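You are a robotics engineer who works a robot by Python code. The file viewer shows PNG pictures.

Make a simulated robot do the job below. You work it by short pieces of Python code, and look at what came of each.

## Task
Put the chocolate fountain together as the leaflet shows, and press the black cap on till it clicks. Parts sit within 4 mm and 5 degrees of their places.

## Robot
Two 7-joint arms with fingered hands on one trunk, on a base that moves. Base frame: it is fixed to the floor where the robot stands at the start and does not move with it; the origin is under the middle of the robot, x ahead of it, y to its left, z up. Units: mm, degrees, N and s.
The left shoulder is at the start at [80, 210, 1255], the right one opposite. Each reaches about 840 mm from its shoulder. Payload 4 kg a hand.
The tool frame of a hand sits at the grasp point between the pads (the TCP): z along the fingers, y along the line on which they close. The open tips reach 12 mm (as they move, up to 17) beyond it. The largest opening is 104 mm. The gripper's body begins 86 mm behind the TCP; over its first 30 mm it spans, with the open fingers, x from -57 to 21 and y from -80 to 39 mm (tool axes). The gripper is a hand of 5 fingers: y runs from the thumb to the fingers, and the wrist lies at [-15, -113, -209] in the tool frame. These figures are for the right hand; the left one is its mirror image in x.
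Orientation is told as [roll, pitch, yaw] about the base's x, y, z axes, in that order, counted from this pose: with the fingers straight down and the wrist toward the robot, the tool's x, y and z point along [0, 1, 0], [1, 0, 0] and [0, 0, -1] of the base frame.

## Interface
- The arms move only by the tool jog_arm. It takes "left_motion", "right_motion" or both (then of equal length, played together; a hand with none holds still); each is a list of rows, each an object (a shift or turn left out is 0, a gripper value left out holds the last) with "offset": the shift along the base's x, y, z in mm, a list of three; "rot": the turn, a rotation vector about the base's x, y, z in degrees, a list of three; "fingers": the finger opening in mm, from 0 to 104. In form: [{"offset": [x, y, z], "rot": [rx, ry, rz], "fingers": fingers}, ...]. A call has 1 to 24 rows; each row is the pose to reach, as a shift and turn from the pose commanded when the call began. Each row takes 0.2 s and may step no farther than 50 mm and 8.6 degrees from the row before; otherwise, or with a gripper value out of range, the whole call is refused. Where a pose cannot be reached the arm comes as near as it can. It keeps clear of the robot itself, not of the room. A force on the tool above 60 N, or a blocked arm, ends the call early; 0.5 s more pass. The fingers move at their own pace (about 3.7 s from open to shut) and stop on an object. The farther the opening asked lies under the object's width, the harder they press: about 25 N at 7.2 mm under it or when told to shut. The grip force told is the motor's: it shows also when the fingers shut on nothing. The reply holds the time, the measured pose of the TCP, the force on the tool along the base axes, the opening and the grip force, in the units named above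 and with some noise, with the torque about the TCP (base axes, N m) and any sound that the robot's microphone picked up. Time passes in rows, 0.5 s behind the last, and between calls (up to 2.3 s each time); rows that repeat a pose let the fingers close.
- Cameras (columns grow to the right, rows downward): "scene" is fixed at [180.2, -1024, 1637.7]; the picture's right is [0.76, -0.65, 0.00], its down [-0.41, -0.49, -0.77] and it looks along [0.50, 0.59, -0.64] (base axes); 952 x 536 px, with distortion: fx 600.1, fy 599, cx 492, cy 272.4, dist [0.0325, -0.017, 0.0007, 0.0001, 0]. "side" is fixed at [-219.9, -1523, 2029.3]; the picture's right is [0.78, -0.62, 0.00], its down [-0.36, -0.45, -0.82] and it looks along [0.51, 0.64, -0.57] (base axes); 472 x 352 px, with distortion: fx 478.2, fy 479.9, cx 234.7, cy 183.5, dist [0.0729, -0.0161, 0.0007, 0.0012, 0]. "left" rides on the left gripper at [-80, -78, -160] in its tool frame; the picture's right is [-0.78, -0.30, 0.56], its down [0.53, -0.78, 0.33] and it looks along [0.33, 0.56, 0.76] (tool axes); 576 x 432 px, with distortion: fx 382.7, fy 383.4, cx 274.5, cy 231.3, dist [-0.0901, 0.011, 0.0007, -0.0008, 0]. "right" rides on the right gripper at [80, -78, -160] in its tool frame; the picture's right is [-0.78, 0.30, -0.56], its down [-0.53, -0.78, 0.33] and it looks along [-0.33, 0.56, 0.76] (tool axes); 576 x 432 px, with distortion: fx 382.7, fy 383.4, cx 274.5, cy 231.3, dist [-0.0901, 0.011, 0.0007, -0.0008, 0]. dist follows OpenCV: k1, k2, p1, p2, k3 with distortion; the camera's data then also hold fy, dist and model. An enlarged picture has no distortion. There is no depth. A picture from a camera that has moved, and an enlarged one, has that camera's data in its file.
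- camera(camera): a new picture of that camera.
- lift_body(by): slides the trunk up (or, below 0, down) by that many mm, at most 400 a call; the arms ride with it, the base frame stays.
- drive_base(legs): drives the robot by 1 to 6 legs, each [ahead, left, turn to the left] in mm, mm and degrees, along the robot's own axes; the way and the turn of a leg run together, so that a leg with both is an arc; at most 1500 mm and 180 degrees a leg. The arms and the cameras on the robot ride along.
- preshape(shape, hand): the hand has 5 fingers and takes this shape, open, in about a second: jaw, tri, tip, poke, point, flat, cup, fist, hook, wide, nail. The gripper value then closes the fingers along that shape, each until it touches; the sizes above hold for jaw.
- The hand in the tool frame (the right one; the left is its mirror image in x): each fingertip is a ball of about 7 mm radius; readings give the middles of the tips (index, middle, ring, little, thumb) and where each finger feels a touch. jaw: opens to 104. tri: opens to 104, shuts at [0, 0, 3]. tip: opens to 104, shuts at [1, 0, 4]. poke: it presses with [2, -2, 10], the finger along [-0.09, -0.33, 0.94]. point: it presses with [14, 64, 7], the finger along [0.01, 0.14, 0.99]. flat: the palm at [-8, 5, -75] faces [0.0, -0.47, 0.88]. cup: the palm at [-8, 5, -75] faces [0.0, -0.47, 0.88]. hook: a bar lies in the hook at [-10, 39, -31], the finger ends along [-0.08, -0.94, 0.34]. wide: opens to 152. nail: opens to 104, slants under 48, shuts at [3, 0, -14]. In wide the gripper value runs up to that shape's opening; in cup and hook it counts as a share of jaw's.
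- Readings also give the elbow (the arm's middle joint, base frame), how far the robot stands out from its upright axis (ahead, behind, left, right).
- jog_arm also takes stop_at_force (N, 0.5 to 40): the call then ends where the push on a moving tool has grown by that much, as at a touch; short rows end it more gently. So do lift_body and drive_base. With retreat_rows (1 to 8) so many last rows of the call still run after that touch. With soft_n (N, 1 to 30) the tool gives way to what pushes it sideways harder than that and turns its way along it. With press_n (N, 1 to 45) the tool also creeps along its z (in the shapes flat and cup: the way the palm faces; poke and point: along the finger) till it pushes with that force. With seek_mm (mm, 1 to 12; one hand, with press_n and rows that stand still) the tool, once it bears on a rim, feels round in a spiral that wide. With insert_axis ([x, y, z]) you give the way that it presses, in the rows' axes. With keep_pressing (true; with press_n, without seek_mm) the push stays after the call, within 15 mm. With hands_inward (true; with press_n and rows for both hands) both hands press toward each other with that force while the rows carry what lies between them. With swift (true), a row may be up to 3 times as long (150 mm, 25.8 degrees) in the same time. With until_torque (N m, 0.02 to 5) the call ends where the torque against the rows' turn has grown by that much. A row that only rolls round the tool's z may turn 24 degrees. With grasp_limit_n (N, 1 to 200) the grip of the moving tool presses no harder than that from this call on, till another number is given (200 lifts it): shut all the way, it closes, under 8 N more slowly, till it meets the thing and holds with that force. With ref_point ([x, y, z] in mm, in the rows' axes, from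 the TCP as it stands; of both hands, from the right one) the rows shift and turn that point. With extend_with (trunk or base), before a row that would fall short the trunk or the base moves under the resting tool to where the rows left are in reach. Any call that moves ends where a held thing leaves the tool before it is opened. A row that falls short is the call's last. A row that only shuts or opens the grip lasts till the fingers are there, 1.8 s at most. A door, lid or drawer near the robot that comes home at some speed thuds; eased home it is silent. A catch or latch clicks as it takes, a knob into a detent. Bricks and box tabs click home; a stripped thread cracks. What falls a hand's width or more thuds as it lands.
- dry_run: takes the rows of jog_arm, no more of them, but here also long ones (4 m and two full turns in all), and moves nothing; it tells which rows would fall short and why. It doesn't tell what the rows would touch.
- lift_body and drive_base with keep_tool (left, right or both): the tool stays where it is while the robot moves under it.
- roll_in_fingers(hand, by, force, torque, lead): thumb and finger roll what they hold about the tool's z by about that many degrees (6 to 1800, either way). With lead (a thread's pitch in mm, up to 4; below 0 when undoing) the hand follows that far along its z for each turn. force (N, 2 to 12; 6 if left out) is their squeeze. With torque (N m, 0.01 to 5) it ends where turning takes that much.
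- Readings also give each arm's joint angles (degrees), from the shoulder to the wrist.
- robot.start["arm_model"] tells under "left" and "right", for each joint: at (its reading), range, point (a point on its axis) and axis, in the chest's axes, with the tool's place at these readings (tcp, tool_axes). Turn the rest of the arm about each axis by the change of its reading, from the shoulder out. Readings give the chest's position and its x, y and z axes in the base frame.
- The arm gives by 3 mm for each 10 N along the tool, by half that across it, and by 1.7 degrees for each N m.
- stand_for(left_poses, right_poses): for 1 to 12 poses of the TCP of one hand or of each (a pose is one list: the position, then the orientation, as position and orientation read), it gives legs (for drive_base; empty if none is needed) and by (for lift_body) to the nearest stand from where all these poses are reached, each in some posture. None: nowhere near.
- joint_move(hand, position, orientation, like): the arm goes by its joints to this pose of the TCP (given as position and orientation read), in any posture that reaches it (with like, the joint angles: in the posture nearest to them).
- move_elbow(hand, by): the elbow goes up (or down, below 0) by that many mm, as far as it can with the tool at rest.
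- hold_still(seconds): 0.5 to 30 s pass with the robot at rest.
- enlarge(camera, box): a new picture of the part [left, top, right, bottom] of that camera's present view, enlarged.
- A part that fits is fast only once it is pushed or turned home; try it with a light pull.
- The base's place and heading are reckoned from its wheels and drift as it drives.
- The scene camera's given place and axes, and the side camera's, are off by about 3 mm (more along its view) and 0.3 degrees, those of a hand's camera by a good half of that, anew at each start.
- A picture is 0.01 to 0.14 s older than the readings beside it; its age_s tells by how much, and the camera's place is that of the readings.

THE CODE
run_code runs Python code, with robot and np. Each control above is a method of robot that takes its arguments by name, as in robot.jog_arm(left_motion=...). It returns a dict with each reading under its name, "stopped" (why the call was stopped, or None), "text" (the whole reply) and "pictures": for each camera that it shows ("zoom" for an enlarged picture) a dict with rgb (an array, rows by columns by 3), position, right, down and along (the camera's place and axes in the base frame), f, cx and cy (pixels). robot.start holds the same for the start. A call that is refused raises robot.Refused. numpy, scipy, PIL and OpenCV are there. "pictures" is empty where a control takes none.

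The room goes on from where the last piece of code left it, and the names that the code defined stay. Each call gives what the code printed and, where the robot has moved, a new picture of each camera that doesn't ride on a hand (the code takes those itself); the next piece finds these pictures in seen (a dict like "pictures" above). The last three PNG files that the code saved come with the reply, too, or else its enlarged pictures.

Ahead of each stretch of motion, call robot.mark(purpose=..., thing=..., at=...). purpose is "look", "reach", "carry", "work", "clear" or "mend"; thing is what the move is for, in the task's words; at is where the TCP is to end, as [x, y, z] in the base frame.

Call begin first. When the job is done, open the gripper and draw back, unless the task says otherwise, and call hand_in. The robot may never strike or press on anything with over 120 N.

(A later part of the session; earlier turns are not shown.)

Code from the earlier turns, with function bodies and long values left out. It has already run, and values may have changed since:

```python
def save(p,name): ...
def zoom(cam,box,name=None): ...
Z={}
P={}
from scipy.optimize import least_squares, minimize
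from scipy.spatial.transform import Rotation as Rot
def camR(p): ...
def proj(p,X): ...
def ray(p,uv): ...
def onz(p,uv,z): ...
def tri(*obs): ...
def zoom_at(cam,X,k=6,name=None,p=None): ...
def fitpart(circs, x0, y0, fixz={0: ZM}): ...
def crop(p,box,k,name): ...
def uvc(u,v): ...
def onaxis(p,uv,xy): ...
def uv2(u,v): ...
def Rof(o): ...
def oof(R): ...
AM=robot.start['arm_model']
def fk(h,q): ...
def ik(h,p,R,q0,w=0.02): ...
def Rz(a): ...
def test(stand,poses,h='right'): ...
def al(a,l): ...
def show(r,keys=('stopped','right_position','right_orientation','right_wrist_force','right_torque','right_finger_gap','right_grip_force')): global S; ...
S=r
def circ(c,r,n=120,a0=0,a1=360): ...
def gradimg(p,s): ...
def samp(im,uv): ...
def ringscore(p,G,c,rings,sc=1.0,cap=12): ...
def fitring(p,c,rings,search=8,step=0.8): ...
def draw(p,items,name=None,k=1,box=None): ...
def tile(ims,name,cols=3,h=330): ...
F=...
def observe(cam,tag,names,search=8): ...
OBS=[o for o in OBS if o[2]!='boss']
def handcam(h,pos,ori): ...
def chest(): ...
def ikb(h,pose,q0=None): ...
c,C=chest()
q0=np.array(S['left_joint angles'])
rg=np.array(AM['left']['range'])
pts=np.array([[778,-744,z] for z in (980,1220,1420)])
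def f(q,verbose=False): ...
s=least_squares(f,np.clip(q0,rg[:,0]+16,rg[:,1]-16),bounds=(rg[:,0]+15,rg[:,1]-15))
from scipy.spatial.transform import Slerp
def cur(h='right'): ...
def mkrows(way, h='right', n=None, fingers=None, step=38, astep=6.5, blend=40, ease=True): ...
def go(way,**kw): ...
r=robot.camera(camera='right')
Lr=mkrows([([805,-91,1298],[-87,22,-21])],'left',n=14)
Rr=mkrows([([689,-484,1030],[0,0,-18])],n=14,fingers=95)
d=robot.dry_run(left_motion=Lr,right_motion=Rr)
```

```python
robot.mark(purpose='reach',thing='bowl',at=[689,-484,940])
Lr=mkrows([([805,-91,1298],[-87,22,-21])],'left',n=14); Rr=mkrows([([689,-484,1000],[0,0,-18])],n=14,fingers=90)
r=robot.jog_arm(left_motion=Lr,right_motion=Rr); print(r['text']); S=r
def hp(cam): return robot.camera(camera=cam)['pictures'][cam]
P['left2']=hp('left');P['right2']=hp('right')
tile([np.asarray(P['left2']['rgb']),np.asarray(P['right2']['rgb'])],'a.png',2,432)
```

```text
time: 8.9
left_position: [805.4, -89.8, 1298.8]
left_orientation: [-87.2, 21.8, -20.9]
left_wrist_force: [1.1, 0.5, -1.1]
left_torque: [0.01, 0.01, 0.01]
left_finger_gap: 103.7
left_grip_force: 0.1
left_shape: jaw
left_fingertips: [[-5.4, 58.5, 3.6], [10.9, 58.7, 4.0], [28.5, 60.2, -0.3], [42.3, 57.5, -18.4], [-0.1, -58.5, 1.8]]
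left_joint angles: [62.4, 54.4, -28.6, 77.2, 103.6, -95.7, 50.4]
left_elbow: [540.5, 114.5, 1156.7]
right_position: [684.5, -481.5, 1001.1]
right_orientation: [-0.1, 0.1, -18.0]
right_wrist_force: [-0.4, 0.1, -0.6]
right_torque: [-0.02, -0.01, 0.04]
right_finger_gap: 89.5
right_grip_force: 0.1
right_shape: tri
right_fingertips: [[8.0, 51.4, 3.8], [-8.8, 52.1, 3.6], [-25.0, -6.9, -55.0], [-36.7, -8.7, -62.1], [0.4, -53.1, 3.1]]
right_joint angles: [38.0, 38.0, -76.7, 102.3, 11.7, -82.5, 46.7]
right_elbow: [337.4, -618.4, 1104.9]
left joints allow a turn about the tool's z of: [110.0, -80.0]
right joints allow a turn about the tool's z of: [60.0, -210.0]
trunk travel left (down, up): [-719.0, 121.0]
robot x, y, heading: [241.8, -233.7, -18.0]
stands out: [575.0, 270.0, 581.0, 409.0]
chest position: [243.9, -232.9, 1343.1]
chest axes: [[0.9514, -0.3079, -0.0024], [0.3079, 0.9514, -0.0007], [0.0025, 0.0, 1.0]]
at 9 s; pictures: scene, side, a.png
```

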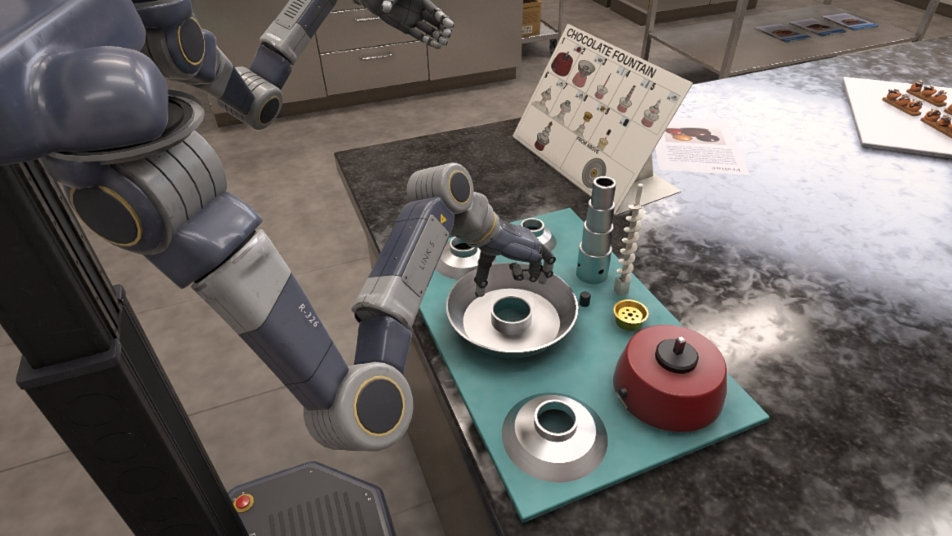

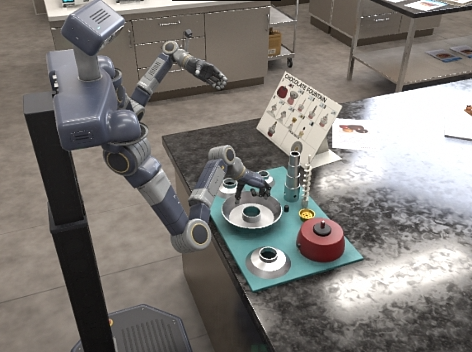

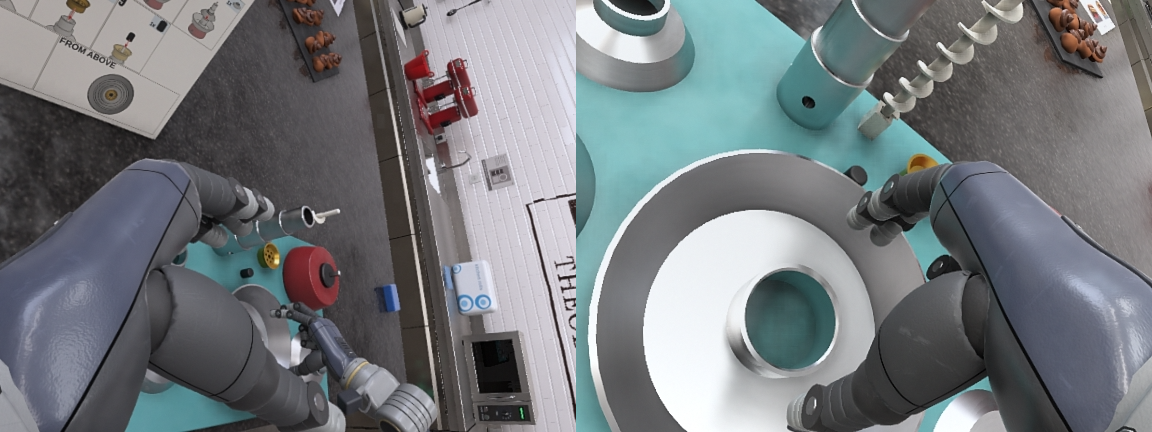

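```python
def tips(r=None):
    r=r or S; return np.array(r['right_position'])+np.array(r['right_fingertips'])@Rof(r['right_orientation']).T
def ball(p,c,r=7,n=24):
    d=c-np.array(p['position']); d/=np.linalg.norm(d); u=np.cross(d,[0,0,1]);u/=np.linalg.norm(u);v=np.cross(d,u); a=np.linspace(0,2*np.pi,n,endpoint=False)
    return c+r*(np.outer(np.cos(a),u)+np.outer(np.sin(a),v))
z=zoom_at('right',[689,-484,935],1.5); Z['R2hub']=z
c1,sc,s=fitring(z,[689,-484,944.2],[(0,34.5,100,260),(0,31.0,-60,40)],6); print(c1,sc,s)
c2,sc2,s=fitring(z,[689,-484,918.1],[(0,82.6)],6); print(c2,sc2,s)
a=draw(z,[circ(c1,34.5*sc,40),circ(c1,31*sc,40),circ(c2,82.6*sc2,60)]+[(ball(z,t),(0,255,0)) for t in tips()],k=2,name='a.png')
def shifted(p,d):
    q=dict(p); q['position']=np.array(p['position'])+d; return q
z=zoom_at('scene',[680,-478,1000],6); z=shifted(z,[5.5,-3.8,0]); draw(z,[(ball(z,t),(0,255,0)) for t in tips()],name='b.png')
z=zoom_at('left',[720,-484,1000],6); draw(z,[(ball(z,t),(0,255,0)) for t in tips()],name='c.png',k=2)
ims=[]
for n in F: F[n]=(list(np.array(F[n][0])+[5.5,-3.8,0]),F[n][1])
observe('right','R2',['small'],5); observe('left','L2',['crown','tower'],9)
```

```text
[ 687.22 -480.64  944.2 ] 0.9804890252860639 1.6758460468939649
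[ 687.3  -481.77  918.1 ] 1.000626413790563 1.945087068127676
R2 small [ 872.86 -335.2   955.5 ] [-1.24  1.7   0.  ] scale 1.007 score 1.44
L2 crown [ 845.28 -608.29  939.7 ] [2.98 5.81 0.  ] scale 0.995 score 2.24
L2 tower [ 890.19 -480.54 1115.3 ] [0.69 5.76 0.  ] scale 0.973 score 3.15
at 9 s; pictures: a.png, b.png, c.png
```

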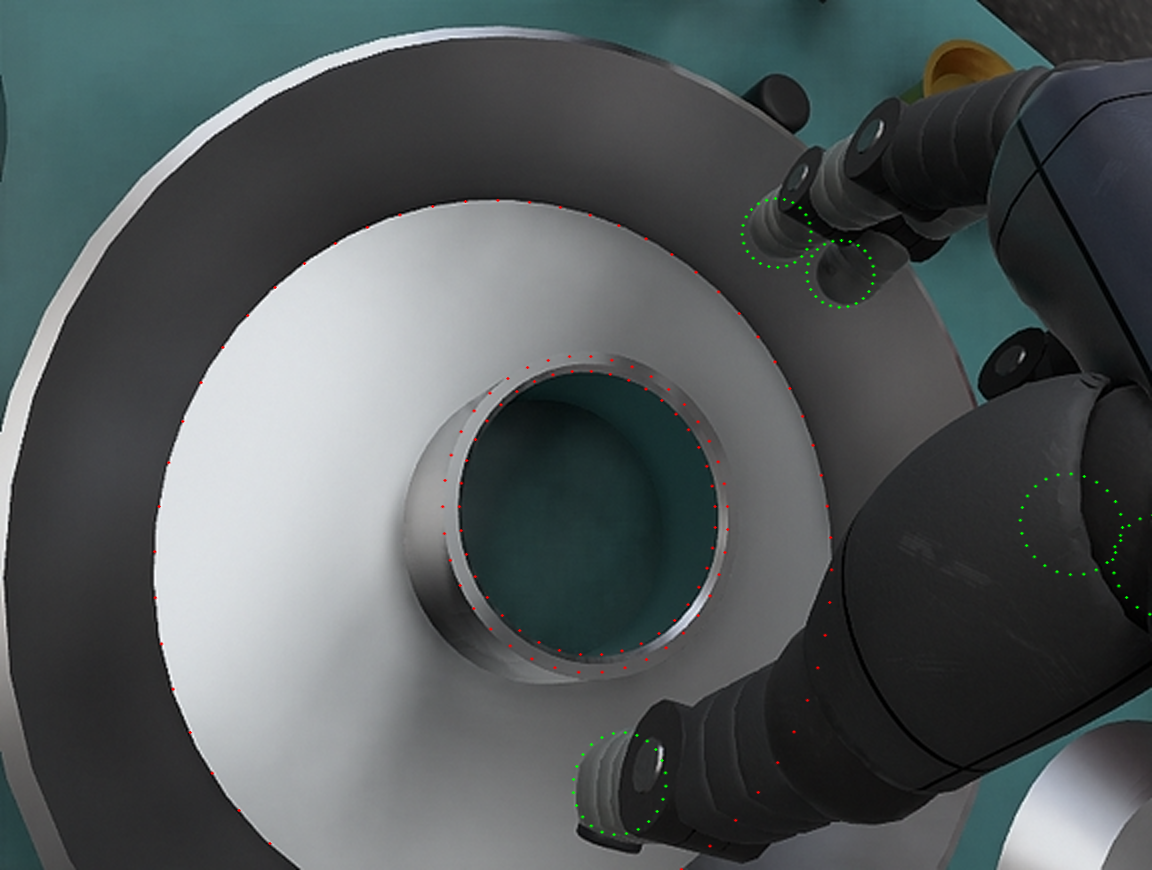

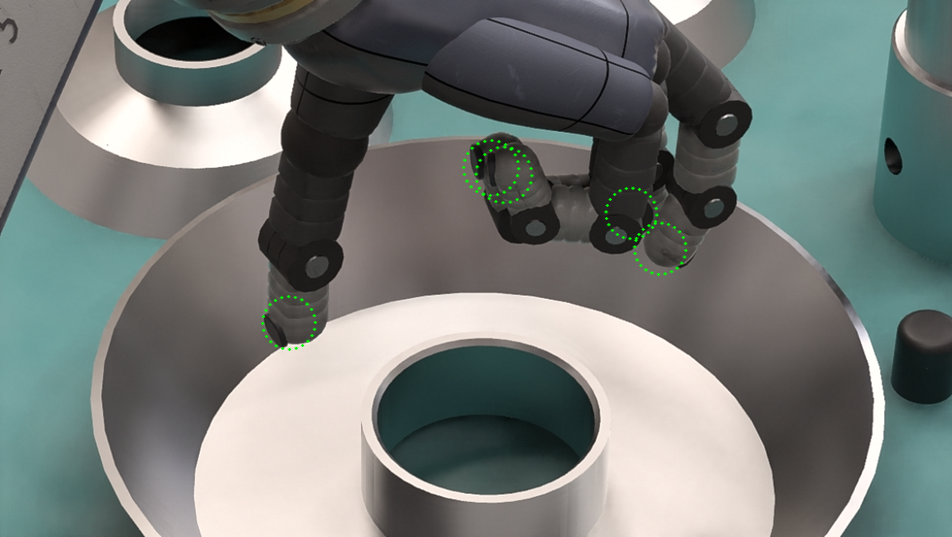

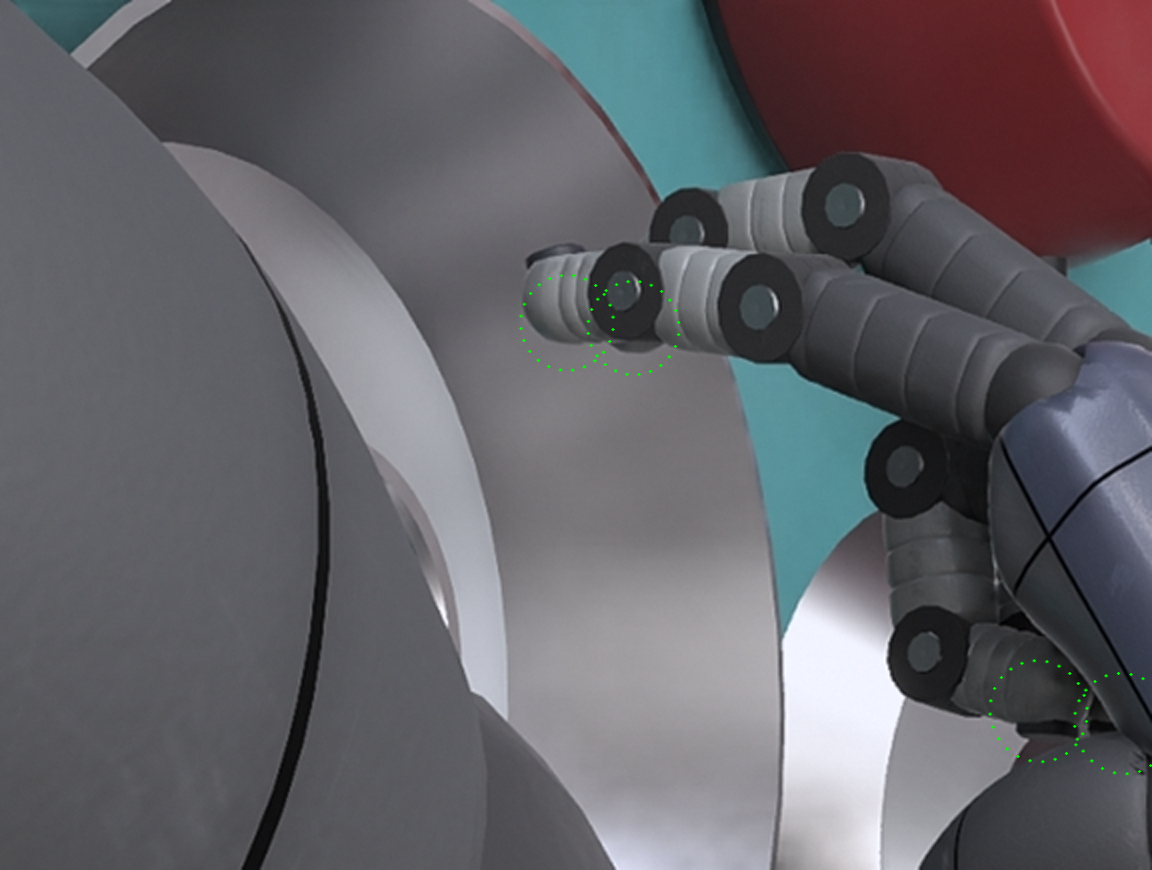

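```python
rows=mkrows([([687.3,-481.6,936],[0,0,-18])],step=22,fingers=88)
rows.append(dict(rows[-1])); rows.append(dict(rows[-1],fingers=60))
r=robot.jog_arm(right_motion=rows); show(r)
z=zoom_at('right',[687,-482,935],1.5); 
c2,sc2,s=fitring(z,[687.3,-481.6,918.1],[(0,82.6)],5); print(c2,sc2,s)
a=draw(z,[circ(c2+[0,0,26],34.5,40),circ(c2,82.6*sc2,60)]+[(ball(z,t),(0,255,0)) for t in tips()],k=2,name='a.png')
```

```text
time: 11.3
right_position: [687.9, -480.6, 935.9]
right_orientation: [0.0, 0.3, -17.8]
right_wrist_force: [-0.7, 0.0, -0.2]
right_mean force: [-0.14, 0.17, 0.02]
right_torque: [0.01, 0.05, 0.03]
right_finger_gap: 60.5
right_grip_force: 9.0
right_shape: tri
right_fingertips: [[8.9, 39.1, 3.7], [-9.1, 40.4, 3.9], [-25.5, -6.7, -60.7], [-36.0, -7.3, -67.0], [1.6, -37.7, 2.8]]
right_touch: [[8.4, 34.2, 4.0], [-7.4, 34.3, 3.2], -, -, [-0.6, -32.8, 2.8]]
right_joint angles: [41.6, 32.1, -82.5, 94.6, 5.9, -71.6, 47.1]
right_elbow: [315.2, -607.0, 1087.3]
right joints allow a turn about the tool's z of: [80.0, -200.0]
robot x, y, heading: [241.8, -233.7, -18.0]
[ 688.43 -483.14  918.1 ] 1.0028579916254288 1.5096109545385763
at 11 s; pictures: scene, side, a.png
```

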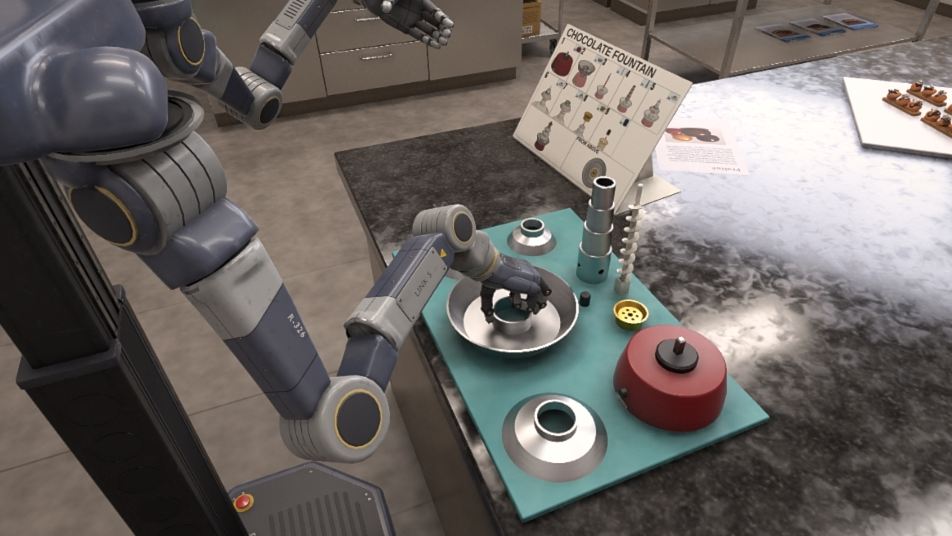

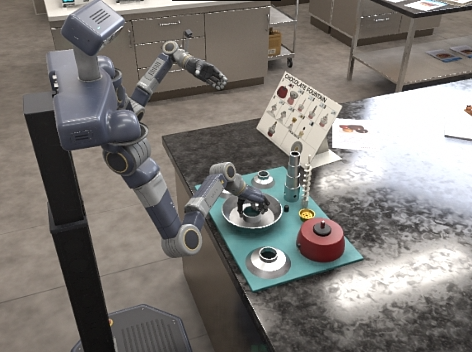

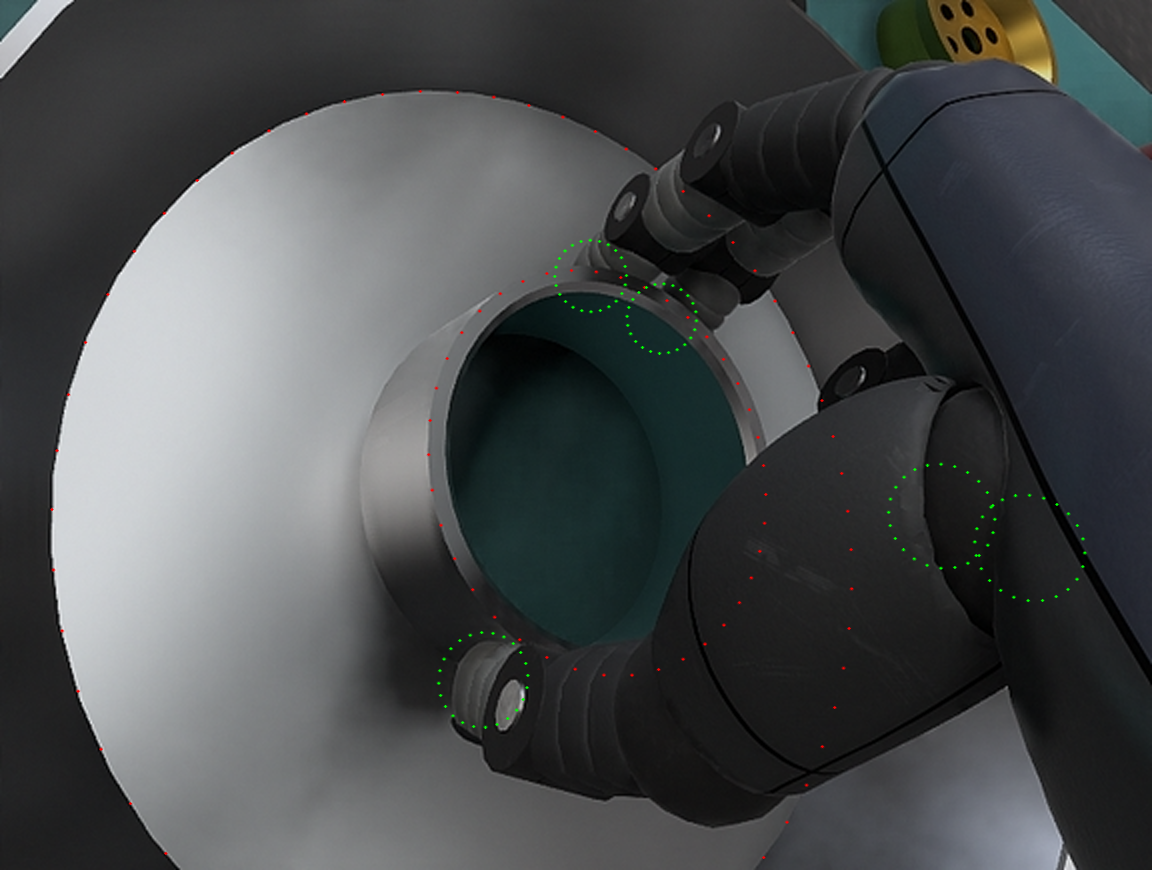

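```python
robot.mark(purpose='carry',thing='bowl',at=[776,-742,1000])
rows=[{'fingers':50}]+mkrows([([690,-486,1020],None)],step=25,fingers=50)
r=robot.jog_arm(right_motion=rows); show(r)
SH=np.array([4,-2,0.])
def sz(X,k=6): return shifted(zoom_at('scene',np.array(X)-SH,k,None,P['scene']),SH)
def tcirc(c,ax,dz,r,n=120,a0=0,a1=360):
    n_=np.array([ax[0],ax[1],1.]);n_/=np.linalg.norm(n_); u=np.cross([0,1,0],n_);u/=np.linalg.norm(u);v=np.cross(n_,u)
    a=np.radians(np.linspace(a0,a1,n,endpoint=False)); return np.array(c)+dz*n_+r*(np.outer(np.cos(a),u)+np.outer(np.sin(a),v))
def curvescore(p,G,X):
    uv=proj(p,X); t=np.gradient(uv,axis=0); n=np.c_[t[:,1],-t[:,0]]; n/=np.linalg.norm(n,axis=1)[:,None]+1e-9
    g=samp(G[0],uv)*n[:,:1]+samp(G[1],uv)*n[:,1:]; return np.mean(np.log1p(np.linalg.norm(g,axis=1)/3))
def fitpose(views,c0,tilt0=(0,0),sig=(5,2.5,1.2),free=(1,1,1,1,1)):
    # views: [(pic,[(dz,r[,a0,a1])])]; v: x,y,z, lean x,y in deg
    v=np.r_[c0,tilt0].astype(float); fr=np.array(free,bool)
    for s in sig:
        Gs=[gradimg(p,s) for p,_ in views]
        def f(w):
            x=v.copy();x[fr]=w
            return -sum(curvescore(p,G,tcirc(x[:3],np.radians(x[3:]),rg[0],rg[1],120,*rg[2:])) for (p,rs),G in zip(views,Gs) for rg in rs)
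        w0=v[fr]; o=minimize(f,w0,method='Nelder-Mead',options=dict(initial_simplex=np.vstack([w0,w0+np.eye(len(w0))*s*.3]),xatol=.01,fatol=1e-4,maxfev=800)); v[fr]=o.x
    return v,-o.fun/sum(len(rs) for _,rs in views)
def drawpose(views,v,name,extra=[]):
    tile([draw(p,[tcirc(v[:3],np.radians(v[3:]),rg[0],rg[1],40,*rg[2:]) for rg in rs]+extra) for p,rs in views],name,2,537)
zs=sz([690,-486,1020],4); zr=zoom_at('right',[690,-486,1010],1.1)
views=[(zs,[(42.1,109.7),(42.1,107.2),(2.6,82.6,-50,130)]),(zr,[(2.6,82.6,-60,200),(42.1,109.7,-50,160),(42.1,107.2,-50,160)])]
v,s=fitpose(views,np.array(S['right_position'])-[0,0,20.4]); print(v,s,v[:3]-S['right_position']); drawpose(views,v,'a.png')
```

```text
time: 13.0
right_position: [692.1, -488.2, 1019.6]
right_orientation: [0.0, 0.2, -17.8]
right_wrist_force: [0.0, -0.5, -3.6]
right_torque: [-0.05, -0.02, 0.03]
right_finger_gap: 56.7
right_grip_force: 22.5
right_shape: tri
right_fingertips: [[8.9, 39.1, 3.7], [-9.3, 38.7, 3.7], [-25.4, -4.7, -64.9], [-36.7, -5.2, -70.2], [1.6, -37.7, 2.8]]
right_touch: [[6.8, 34.8, 4.5], [-8.1, 34.7, 3.6], -, -, [0.4, -32.6, 2.8]]
right_joint angles: [36.6, 40.8, -74.0, 102.7, 14.5, -84.6, 46.2]
right_elbow: [345.5, -624.4, 1114.6]
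right joints allow a turn about the tool's z of: [50.0, -210.0]
robot x, y, heading: [241.8, -233.7, -18.0]
[ 691.66 -487.77  998.96   -0.65   -0.72] 1.737686633998423 [ -0.44   0.43 -20.64]
at 13 s; pictures: scene, side, a.png
```

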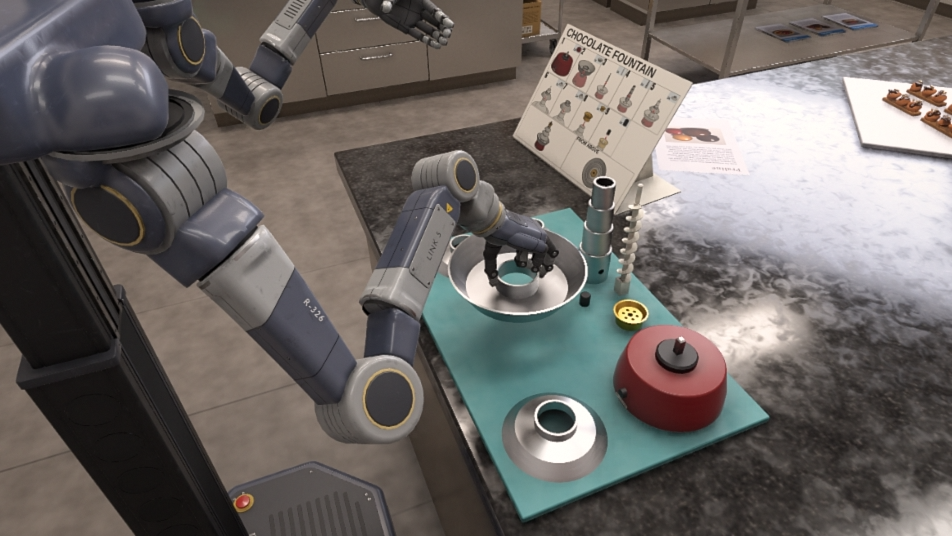

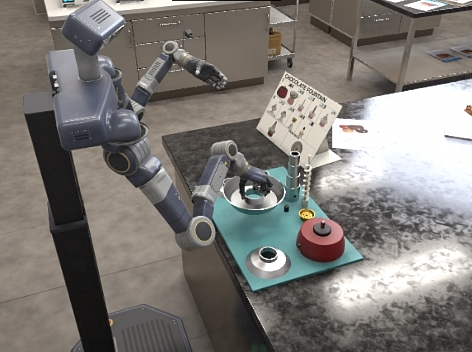

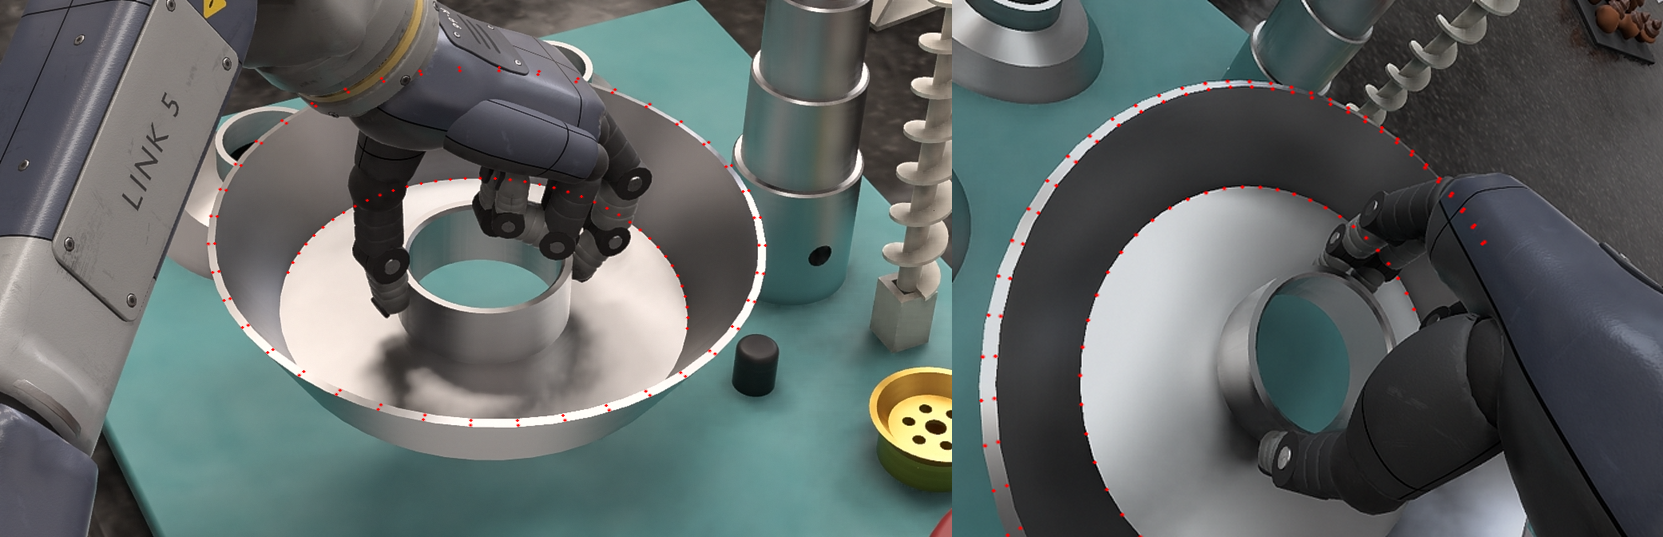

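```python
r=go([([700,-520,1066],None),([776,-742,1066],None),([776,-742,1021],None)],step=30,blend=20)
p=np.array(S['right_position'])
zs=sz(p,4); zr=zoom_at('right',p-[0,0,10],1.1)
views=[(zs,[(42.1,109.7),(42.1,107.2),(2.6,82.6,-50,130)]),(zr,[(2.6,82.6,-20,200),(42.1,109.7,-20,160),(42.1,107.2,-20,160)])]
v,s=fitpose(views,p-[0,0,20.4]); print(v,s,v[:3]-S['right_position'])
B=np.array([776.2,-742.3])
def square(c,w,hd,n=5):
    k=[(Rz(hd)@np.array([a*w/2,b*w/2,0])) for a,b in [(1,1),(-1,1),(-1,-1),(1,-1)]]
    return np.array([np.array(c)+k[i]+(k[(i+1)%4]-k[i])*t for i in range(4) for t in np.arange(n)/n])
drawpose(views,v,'a.png',[(square([*B,1017.5],10,-18,1),(0,255,0)),(square([*B,991.5],10,-18,1),(0,255,0))])
```

```text
time: 16.5
right_position: [775.0, -741.8, 1022.7]
right_orientation: [0.1, 0.2, -17.8]
right_wrist_force: [0.1, -0.2, -3.6]
right_torque: [0.0, 0.04, -0.03]
right_finger_gap: 56.3
right_grip_force: 22.2
right_shape: tri
right_fingertips: [[8.9, 39.1, 3.7], [-9.3, 38.7, 3.7], [-25.4, -4.7, -64.9], [-36.7, -5.2, -70.2], [1.6, -37.7, 2.8]]
right_touch: [[7.0, 35.7, 4.2], [-8.1, 34.6, 3.9], -, -, [-0.8, -33.0, 2.5]]
right_joint angles: [40.8, 58.3, -57.6, 60.7, 41.7, -61.3, 8.1]
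right_elbow: [365.8, -678.7, 1175.8]
right joints allow a turn about the tool's z of: [100.0, -60.0]
robot x, y, heading: [241.8, -233.7, -18.0]
[ 775.38 -742.41 1001.03   -0.69   -0.78] 1.7314629990009038 [  0.38  -0.61 -21.67]
at 17 s; pictures: scene, side, a.png
```

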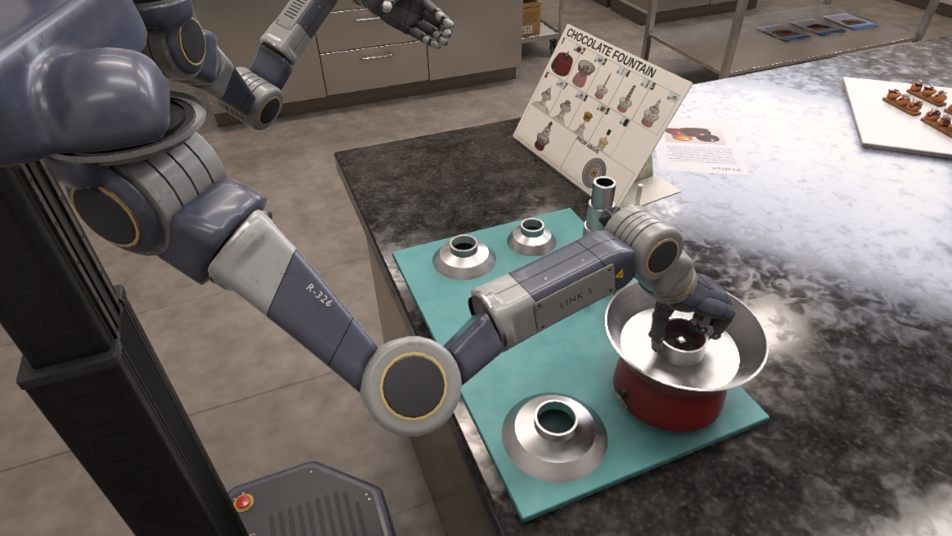

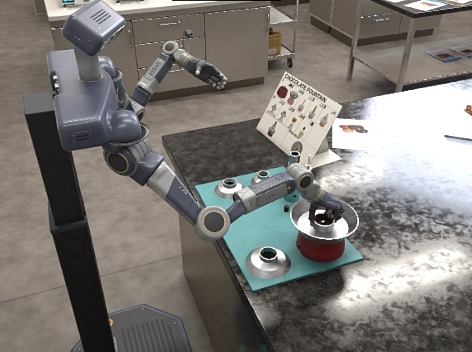

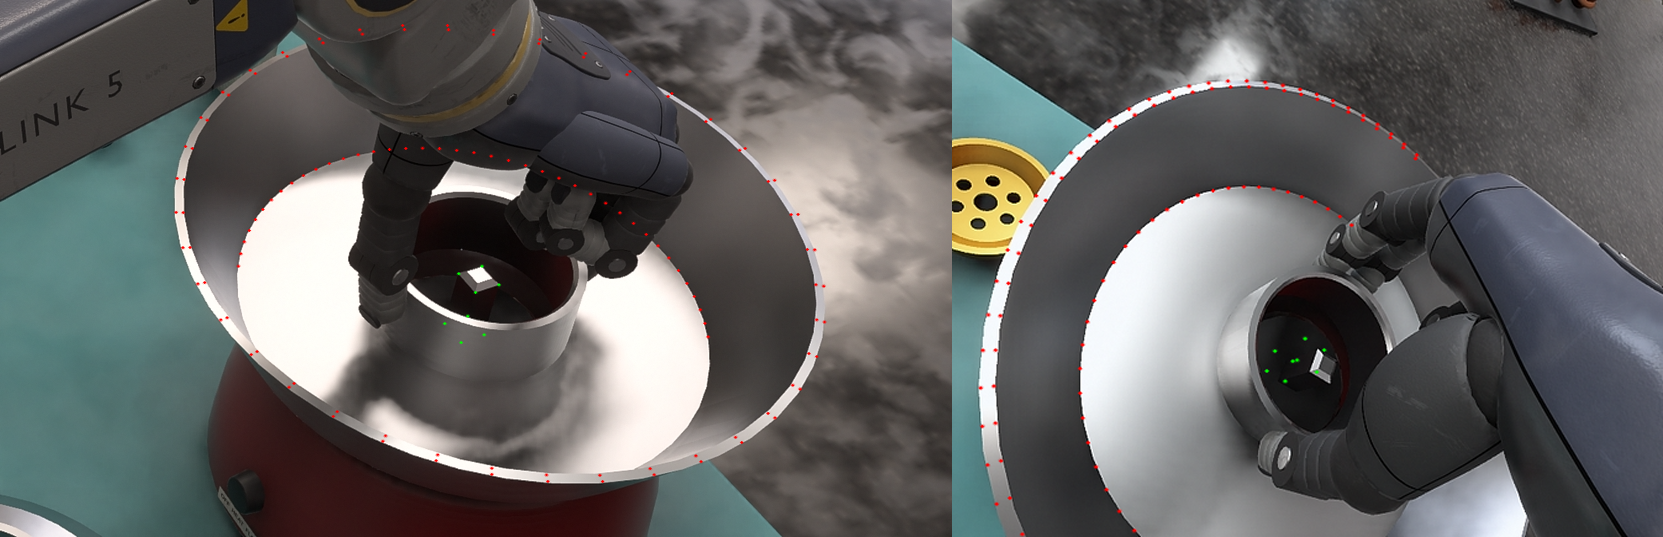

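```python
zp=zoom_at('right',[772,-744,1020],4); save(zp,'a.png'); Z['R3pin']=zp
zl=zoom_at('left',[772,-744,1010],6); save(zl,'b.png')
pinS=shifted(Z['pin'],SH)
print(tri((pinS,uvc(473,170)),(zr,((1322-952)*435/537,366*435/537))))
print(tri((pinS,uvc(473,170)),(Z['L1pin'],(479,175))))
print(tri((pinS,uvc(473,170)),(Z['R1pin'],(892-576,202))))
```

```text
(array([ 771.1, -744.2, 1024.2]), [0.6, 0.6])
(array([ 771.3, -745.9, 1026.7]), [1.6, 1.6])
(array([ 769. , -745.8, 1027.9]), [0.5, 0.5])
at 17 s; pictures: a.png, b.png
```

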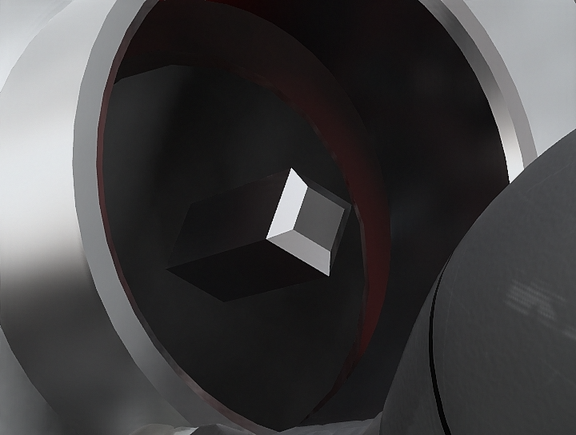

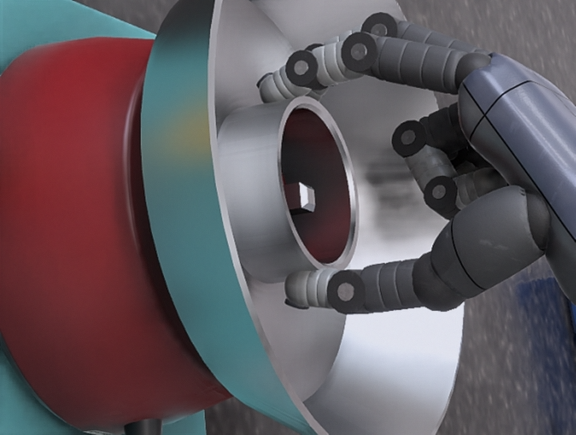

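```python
X,e=tri((pinS,uvc(473,170)),(zp,(320,218))); print(X,e); B=X[:2].copy(); ZPIN=X[2]
p=np.array(S['right_position']); t=p[:2]+B-v[:2]
r=go([([*t,p[2]-1],None),([*t,1001],None)],step=3,blend=1,stop_at_force=7)
```

```text
[ 770.8 -745.1 1025.6] [0.3, 0.3]
time: 19.1
right_position: [771.2, -743.5, 1005.5]
right_orientation: [0.0, 0.3, -17.8]
right_wrist_force: [0.2, 0.2, 0.2]
right_torque: [-0.01, 0.07, -0.03]
right_finger_gap: 57.0
right_grip_force: 22.3
right_shape: tri
right_fingertips: [[8.9, 39.1, 3.7], [-9.3, 38.7, 3.7], [-25.4, -4.7, -64.9], [-36.7, -5.2, -70.2], [1.6, -37.7, 2.8]]
right_touch: [[7.7, 35.3, 4.2], [-8.2, 35.1, 4.2], -, -, [-0.3, -32.9, 2.5]]
right_joint angles: [41.3, 56.6, -57.6, 60.0, 41.0, -59.7, 7.0]
right_elbow: [361.9, -678.1, 1167.1]
right joints allow a turn about the tool's z of: [100.0, -60.0]
robot x, y, heading: [241.8, -233.7, -18.0]
stopped in row 10 (right hand): the force on the tool changed by as much as was asked; the commanded pose now lies on the row's line, as far along as the tool got
at 19 s; pictures: scene, side
```

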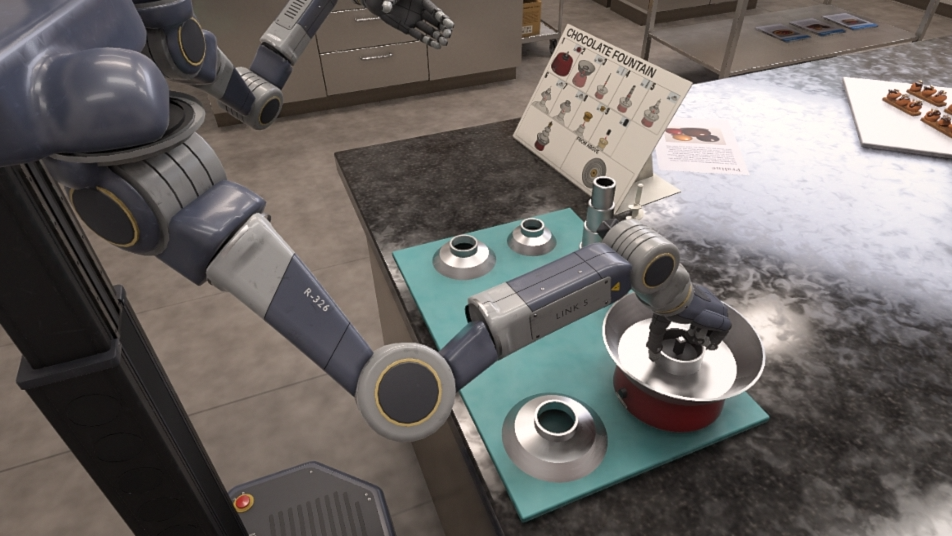

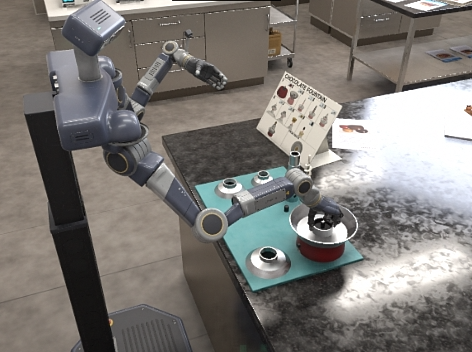

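```python
robot.mark(purpose='clear',thing='bowl',at=[775,-735,1090])
p=np.array(S['right_position'])
rows=[{'fingers':84}]+mkrows([([p[0],p[1],1060],None),([800,-700,1150],None)],fingers=84,blend=20)
r=robot.jog_arm(right_motion=rows); S=r; print(r['stopped'])
robot.mark(purpose='reach',thing='auger',at=[890,-553,1129])
r=robot.preshape(shape='tip',hand='right'); show(r)
r=go([([860,-600,1185],[0,0,-18]),([890,-553,1172],[0,0,-18])],fingers=36,step=25)
zs=sz([*B,1010],4)
views=[(zs,[(42.1,109.7),(42.1,107.2),(2.6,82.6,-50,130),(28.6,34.5),(28.6,31.8)])]
v,s=fitpose(views,[*B,985.3],free=(1,1,0,1,1)); print('bowl',v,s); drawpose(views,v,'a.png')
zr=zoom_at('right',[890,-553,1150],2.5); A=np.array([890.3,-552.6])
draw(zr,[circ([*A,1139.4],4,12),circ([*A,1107],5,12)]+[(ball(zr,t),(0,255,0)) for t in tips()],k=2,name='b.png')
```

```text
None
time: 23.4
right_position: [799.7, -700.5, 1149.9]
right_orientation: [0.0, 0.2, -17.8]
right_wrist_force: [-0.2, -0.2, -0.2]
right_torque: [-0.01, -0.02, -0.03]
right_finger_gap: 97.6
right_grip_force: 0.0
right_shape: tip
right_fingertips: [[0.1, 59.1, 1.5], [-8.7, -3.0, -44.9], [-25.2, -7.4, -54.8], [-35.2, -7.5, -61.9], [0.4, -59.2, 2.3]]
right_joint angles: [34.5, 71.3, -52.7, 64.4, 44.5, -76.6, 15.6]
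right_elbow: [410.4, -687.8, 1235.6]
robot x, y, heading: [241.8, -233.7, -18.0]
time: 26.4
right_position: [891.1, -554.0, 1171.1]
right_orientation: [0.3, -0.3, -17.9]
right_wrist_force: [0.2, 0.8, -0.6]
right_torque: [-0.01, -0.01, 0.0]
right_finger_gap: 36.0
right_grip_force: 0.1
right_shape: tip
right_fingertips: [[1.2, 24.5, 3.9], [-8.6, -3.5, -46.9], [-25.2, -7.4, -54.8], [-36.3, -7.6, -61.0], [0.7, -25.1, 2.4]]
right_joint angles: [10.5, 79.1, -54.3, 50.0, 38.8, -75.6, 29.9]
right_elbow: [500.6, -608.5, 1275.2]
right joints allow a turn about the tool's z of: [60.0, -60.0]
robot x, y, heading: [241.8, -233.7, -18.0]
bowl [ 770.67 -744.75  985.3    -0.01   -0.1 ] 1.9635272483538757
at 26 s; pictures: scene, side, a.png, b.png
```

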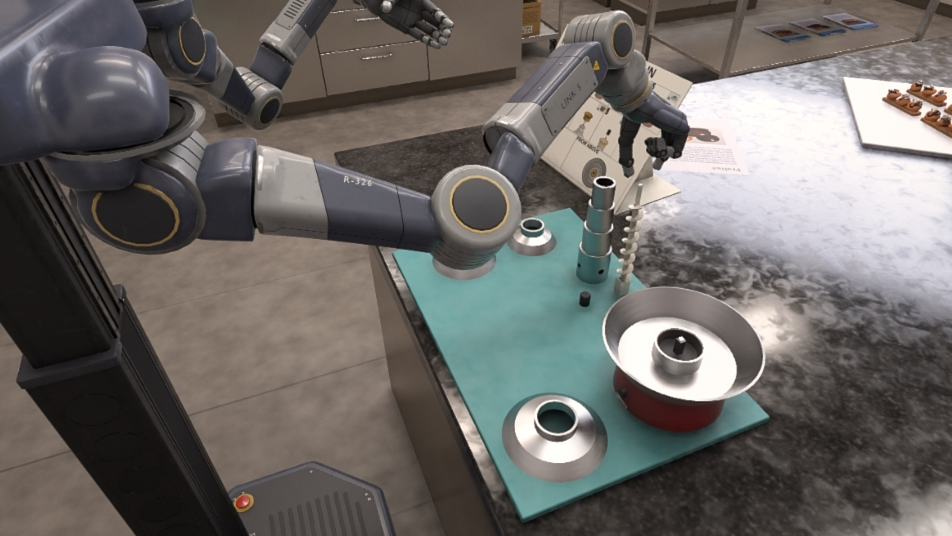

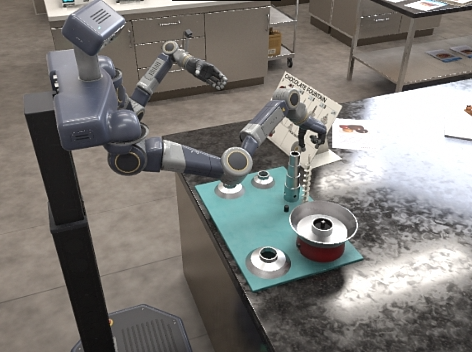

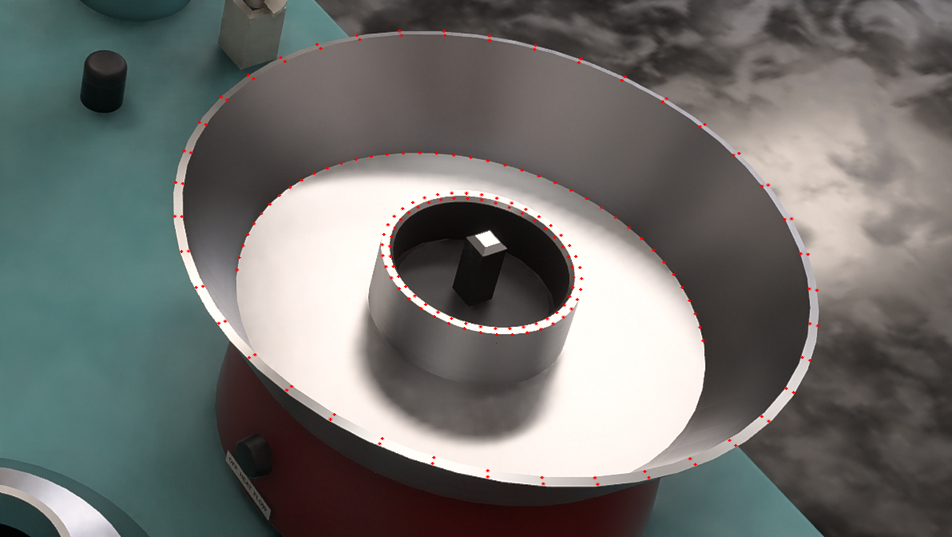

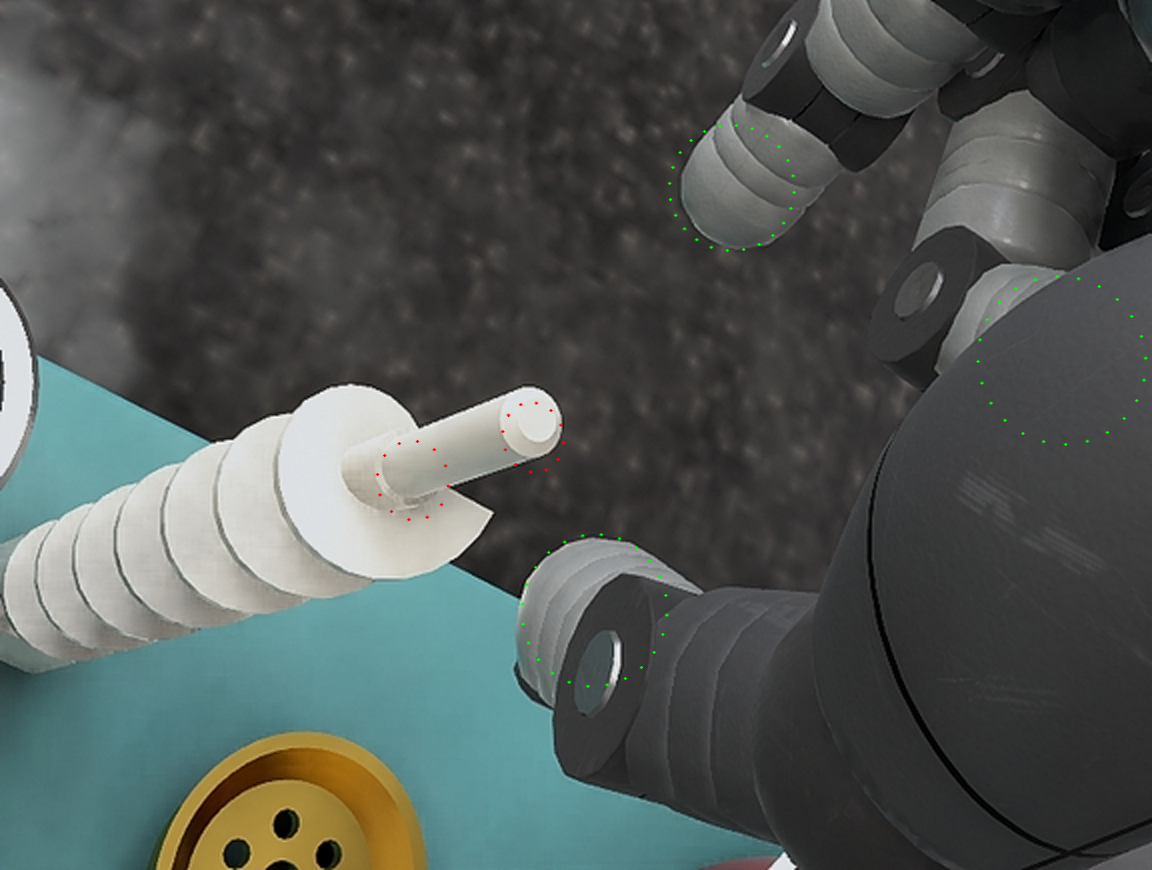

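```python
def k2(u,v,k=2): return ((u+.5)/k-.5,(v+.5)/k-.5)
X,e=tri((zr,k2(536.5,420)),(shifted(Z['tops'],SH),(595,152))); print(X,e,onz(zr,k2(536.5,420),1141.5), zr['position']-(np.array(S['right_position'])+Rof(S['right_orientation'])@[80,-78,-160]))
A=onz(zr,k2(536.5,420),1141.5)[:2]
t=np.r_[A,1129]-Rof([0,0,-18])@[0.7,-0.3,0]; print(t)
r=go([(t,[0,0,-18])],fingers=22,step=18)
zr=zoom_at('right',[*A,1128],3); zl=zoom_at('left',[*A,1128],6); zs=sz([*A,1128],6)
tile([draw(q,[circ([*A,1139.4],4,12),circ([*A,1107],5,12)]+[(ball(q,t),(0,255,0)) for t in tips()[[0,4]]],k=2) for q in (zr,zl)],'a.png',2,700); save(zs,'b.png')
```

```text
[ 891.7 -552.  1140.5] [0.4, 0.4] [ 891.74 -551.78 1141.5 ] [0.69 1.94 0.79]
[ 891.81 -552.54 1129.  ]
time: 27.7
right_position: [891.7, -552.6, 1128.4]
right_orientation: [-0.4, -0.1, -18.1]
right_wrist_force: [-0.3, -0.1, 0.3]
right_torque: [0.0, 0.05, -0.02]
right_finger_gap: 22.5
right_grip_force: 0.1
right_shape: tip
right_fingertips: [[0.9, 15.3, 3.1], [-9.2, -4.1, -48.0], [-25.2, -7.0, -56.1], [-37.4, -8.3, -62.2], [0.8, -14.4, 1.6]]
right_joint angles: [10.7, 75.2, -56.9, 49.9, 37.3, -71.6, 31.3]
right_elbow: [497.5, -608.2, 1254.5]
right joints allow a turn about the tool's z of: [60.0, -60.0]
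robot x, y, heading: [241.8, -233.7, -18.0]
at 28 s; pictures: scene, side, a.png, b.png
```

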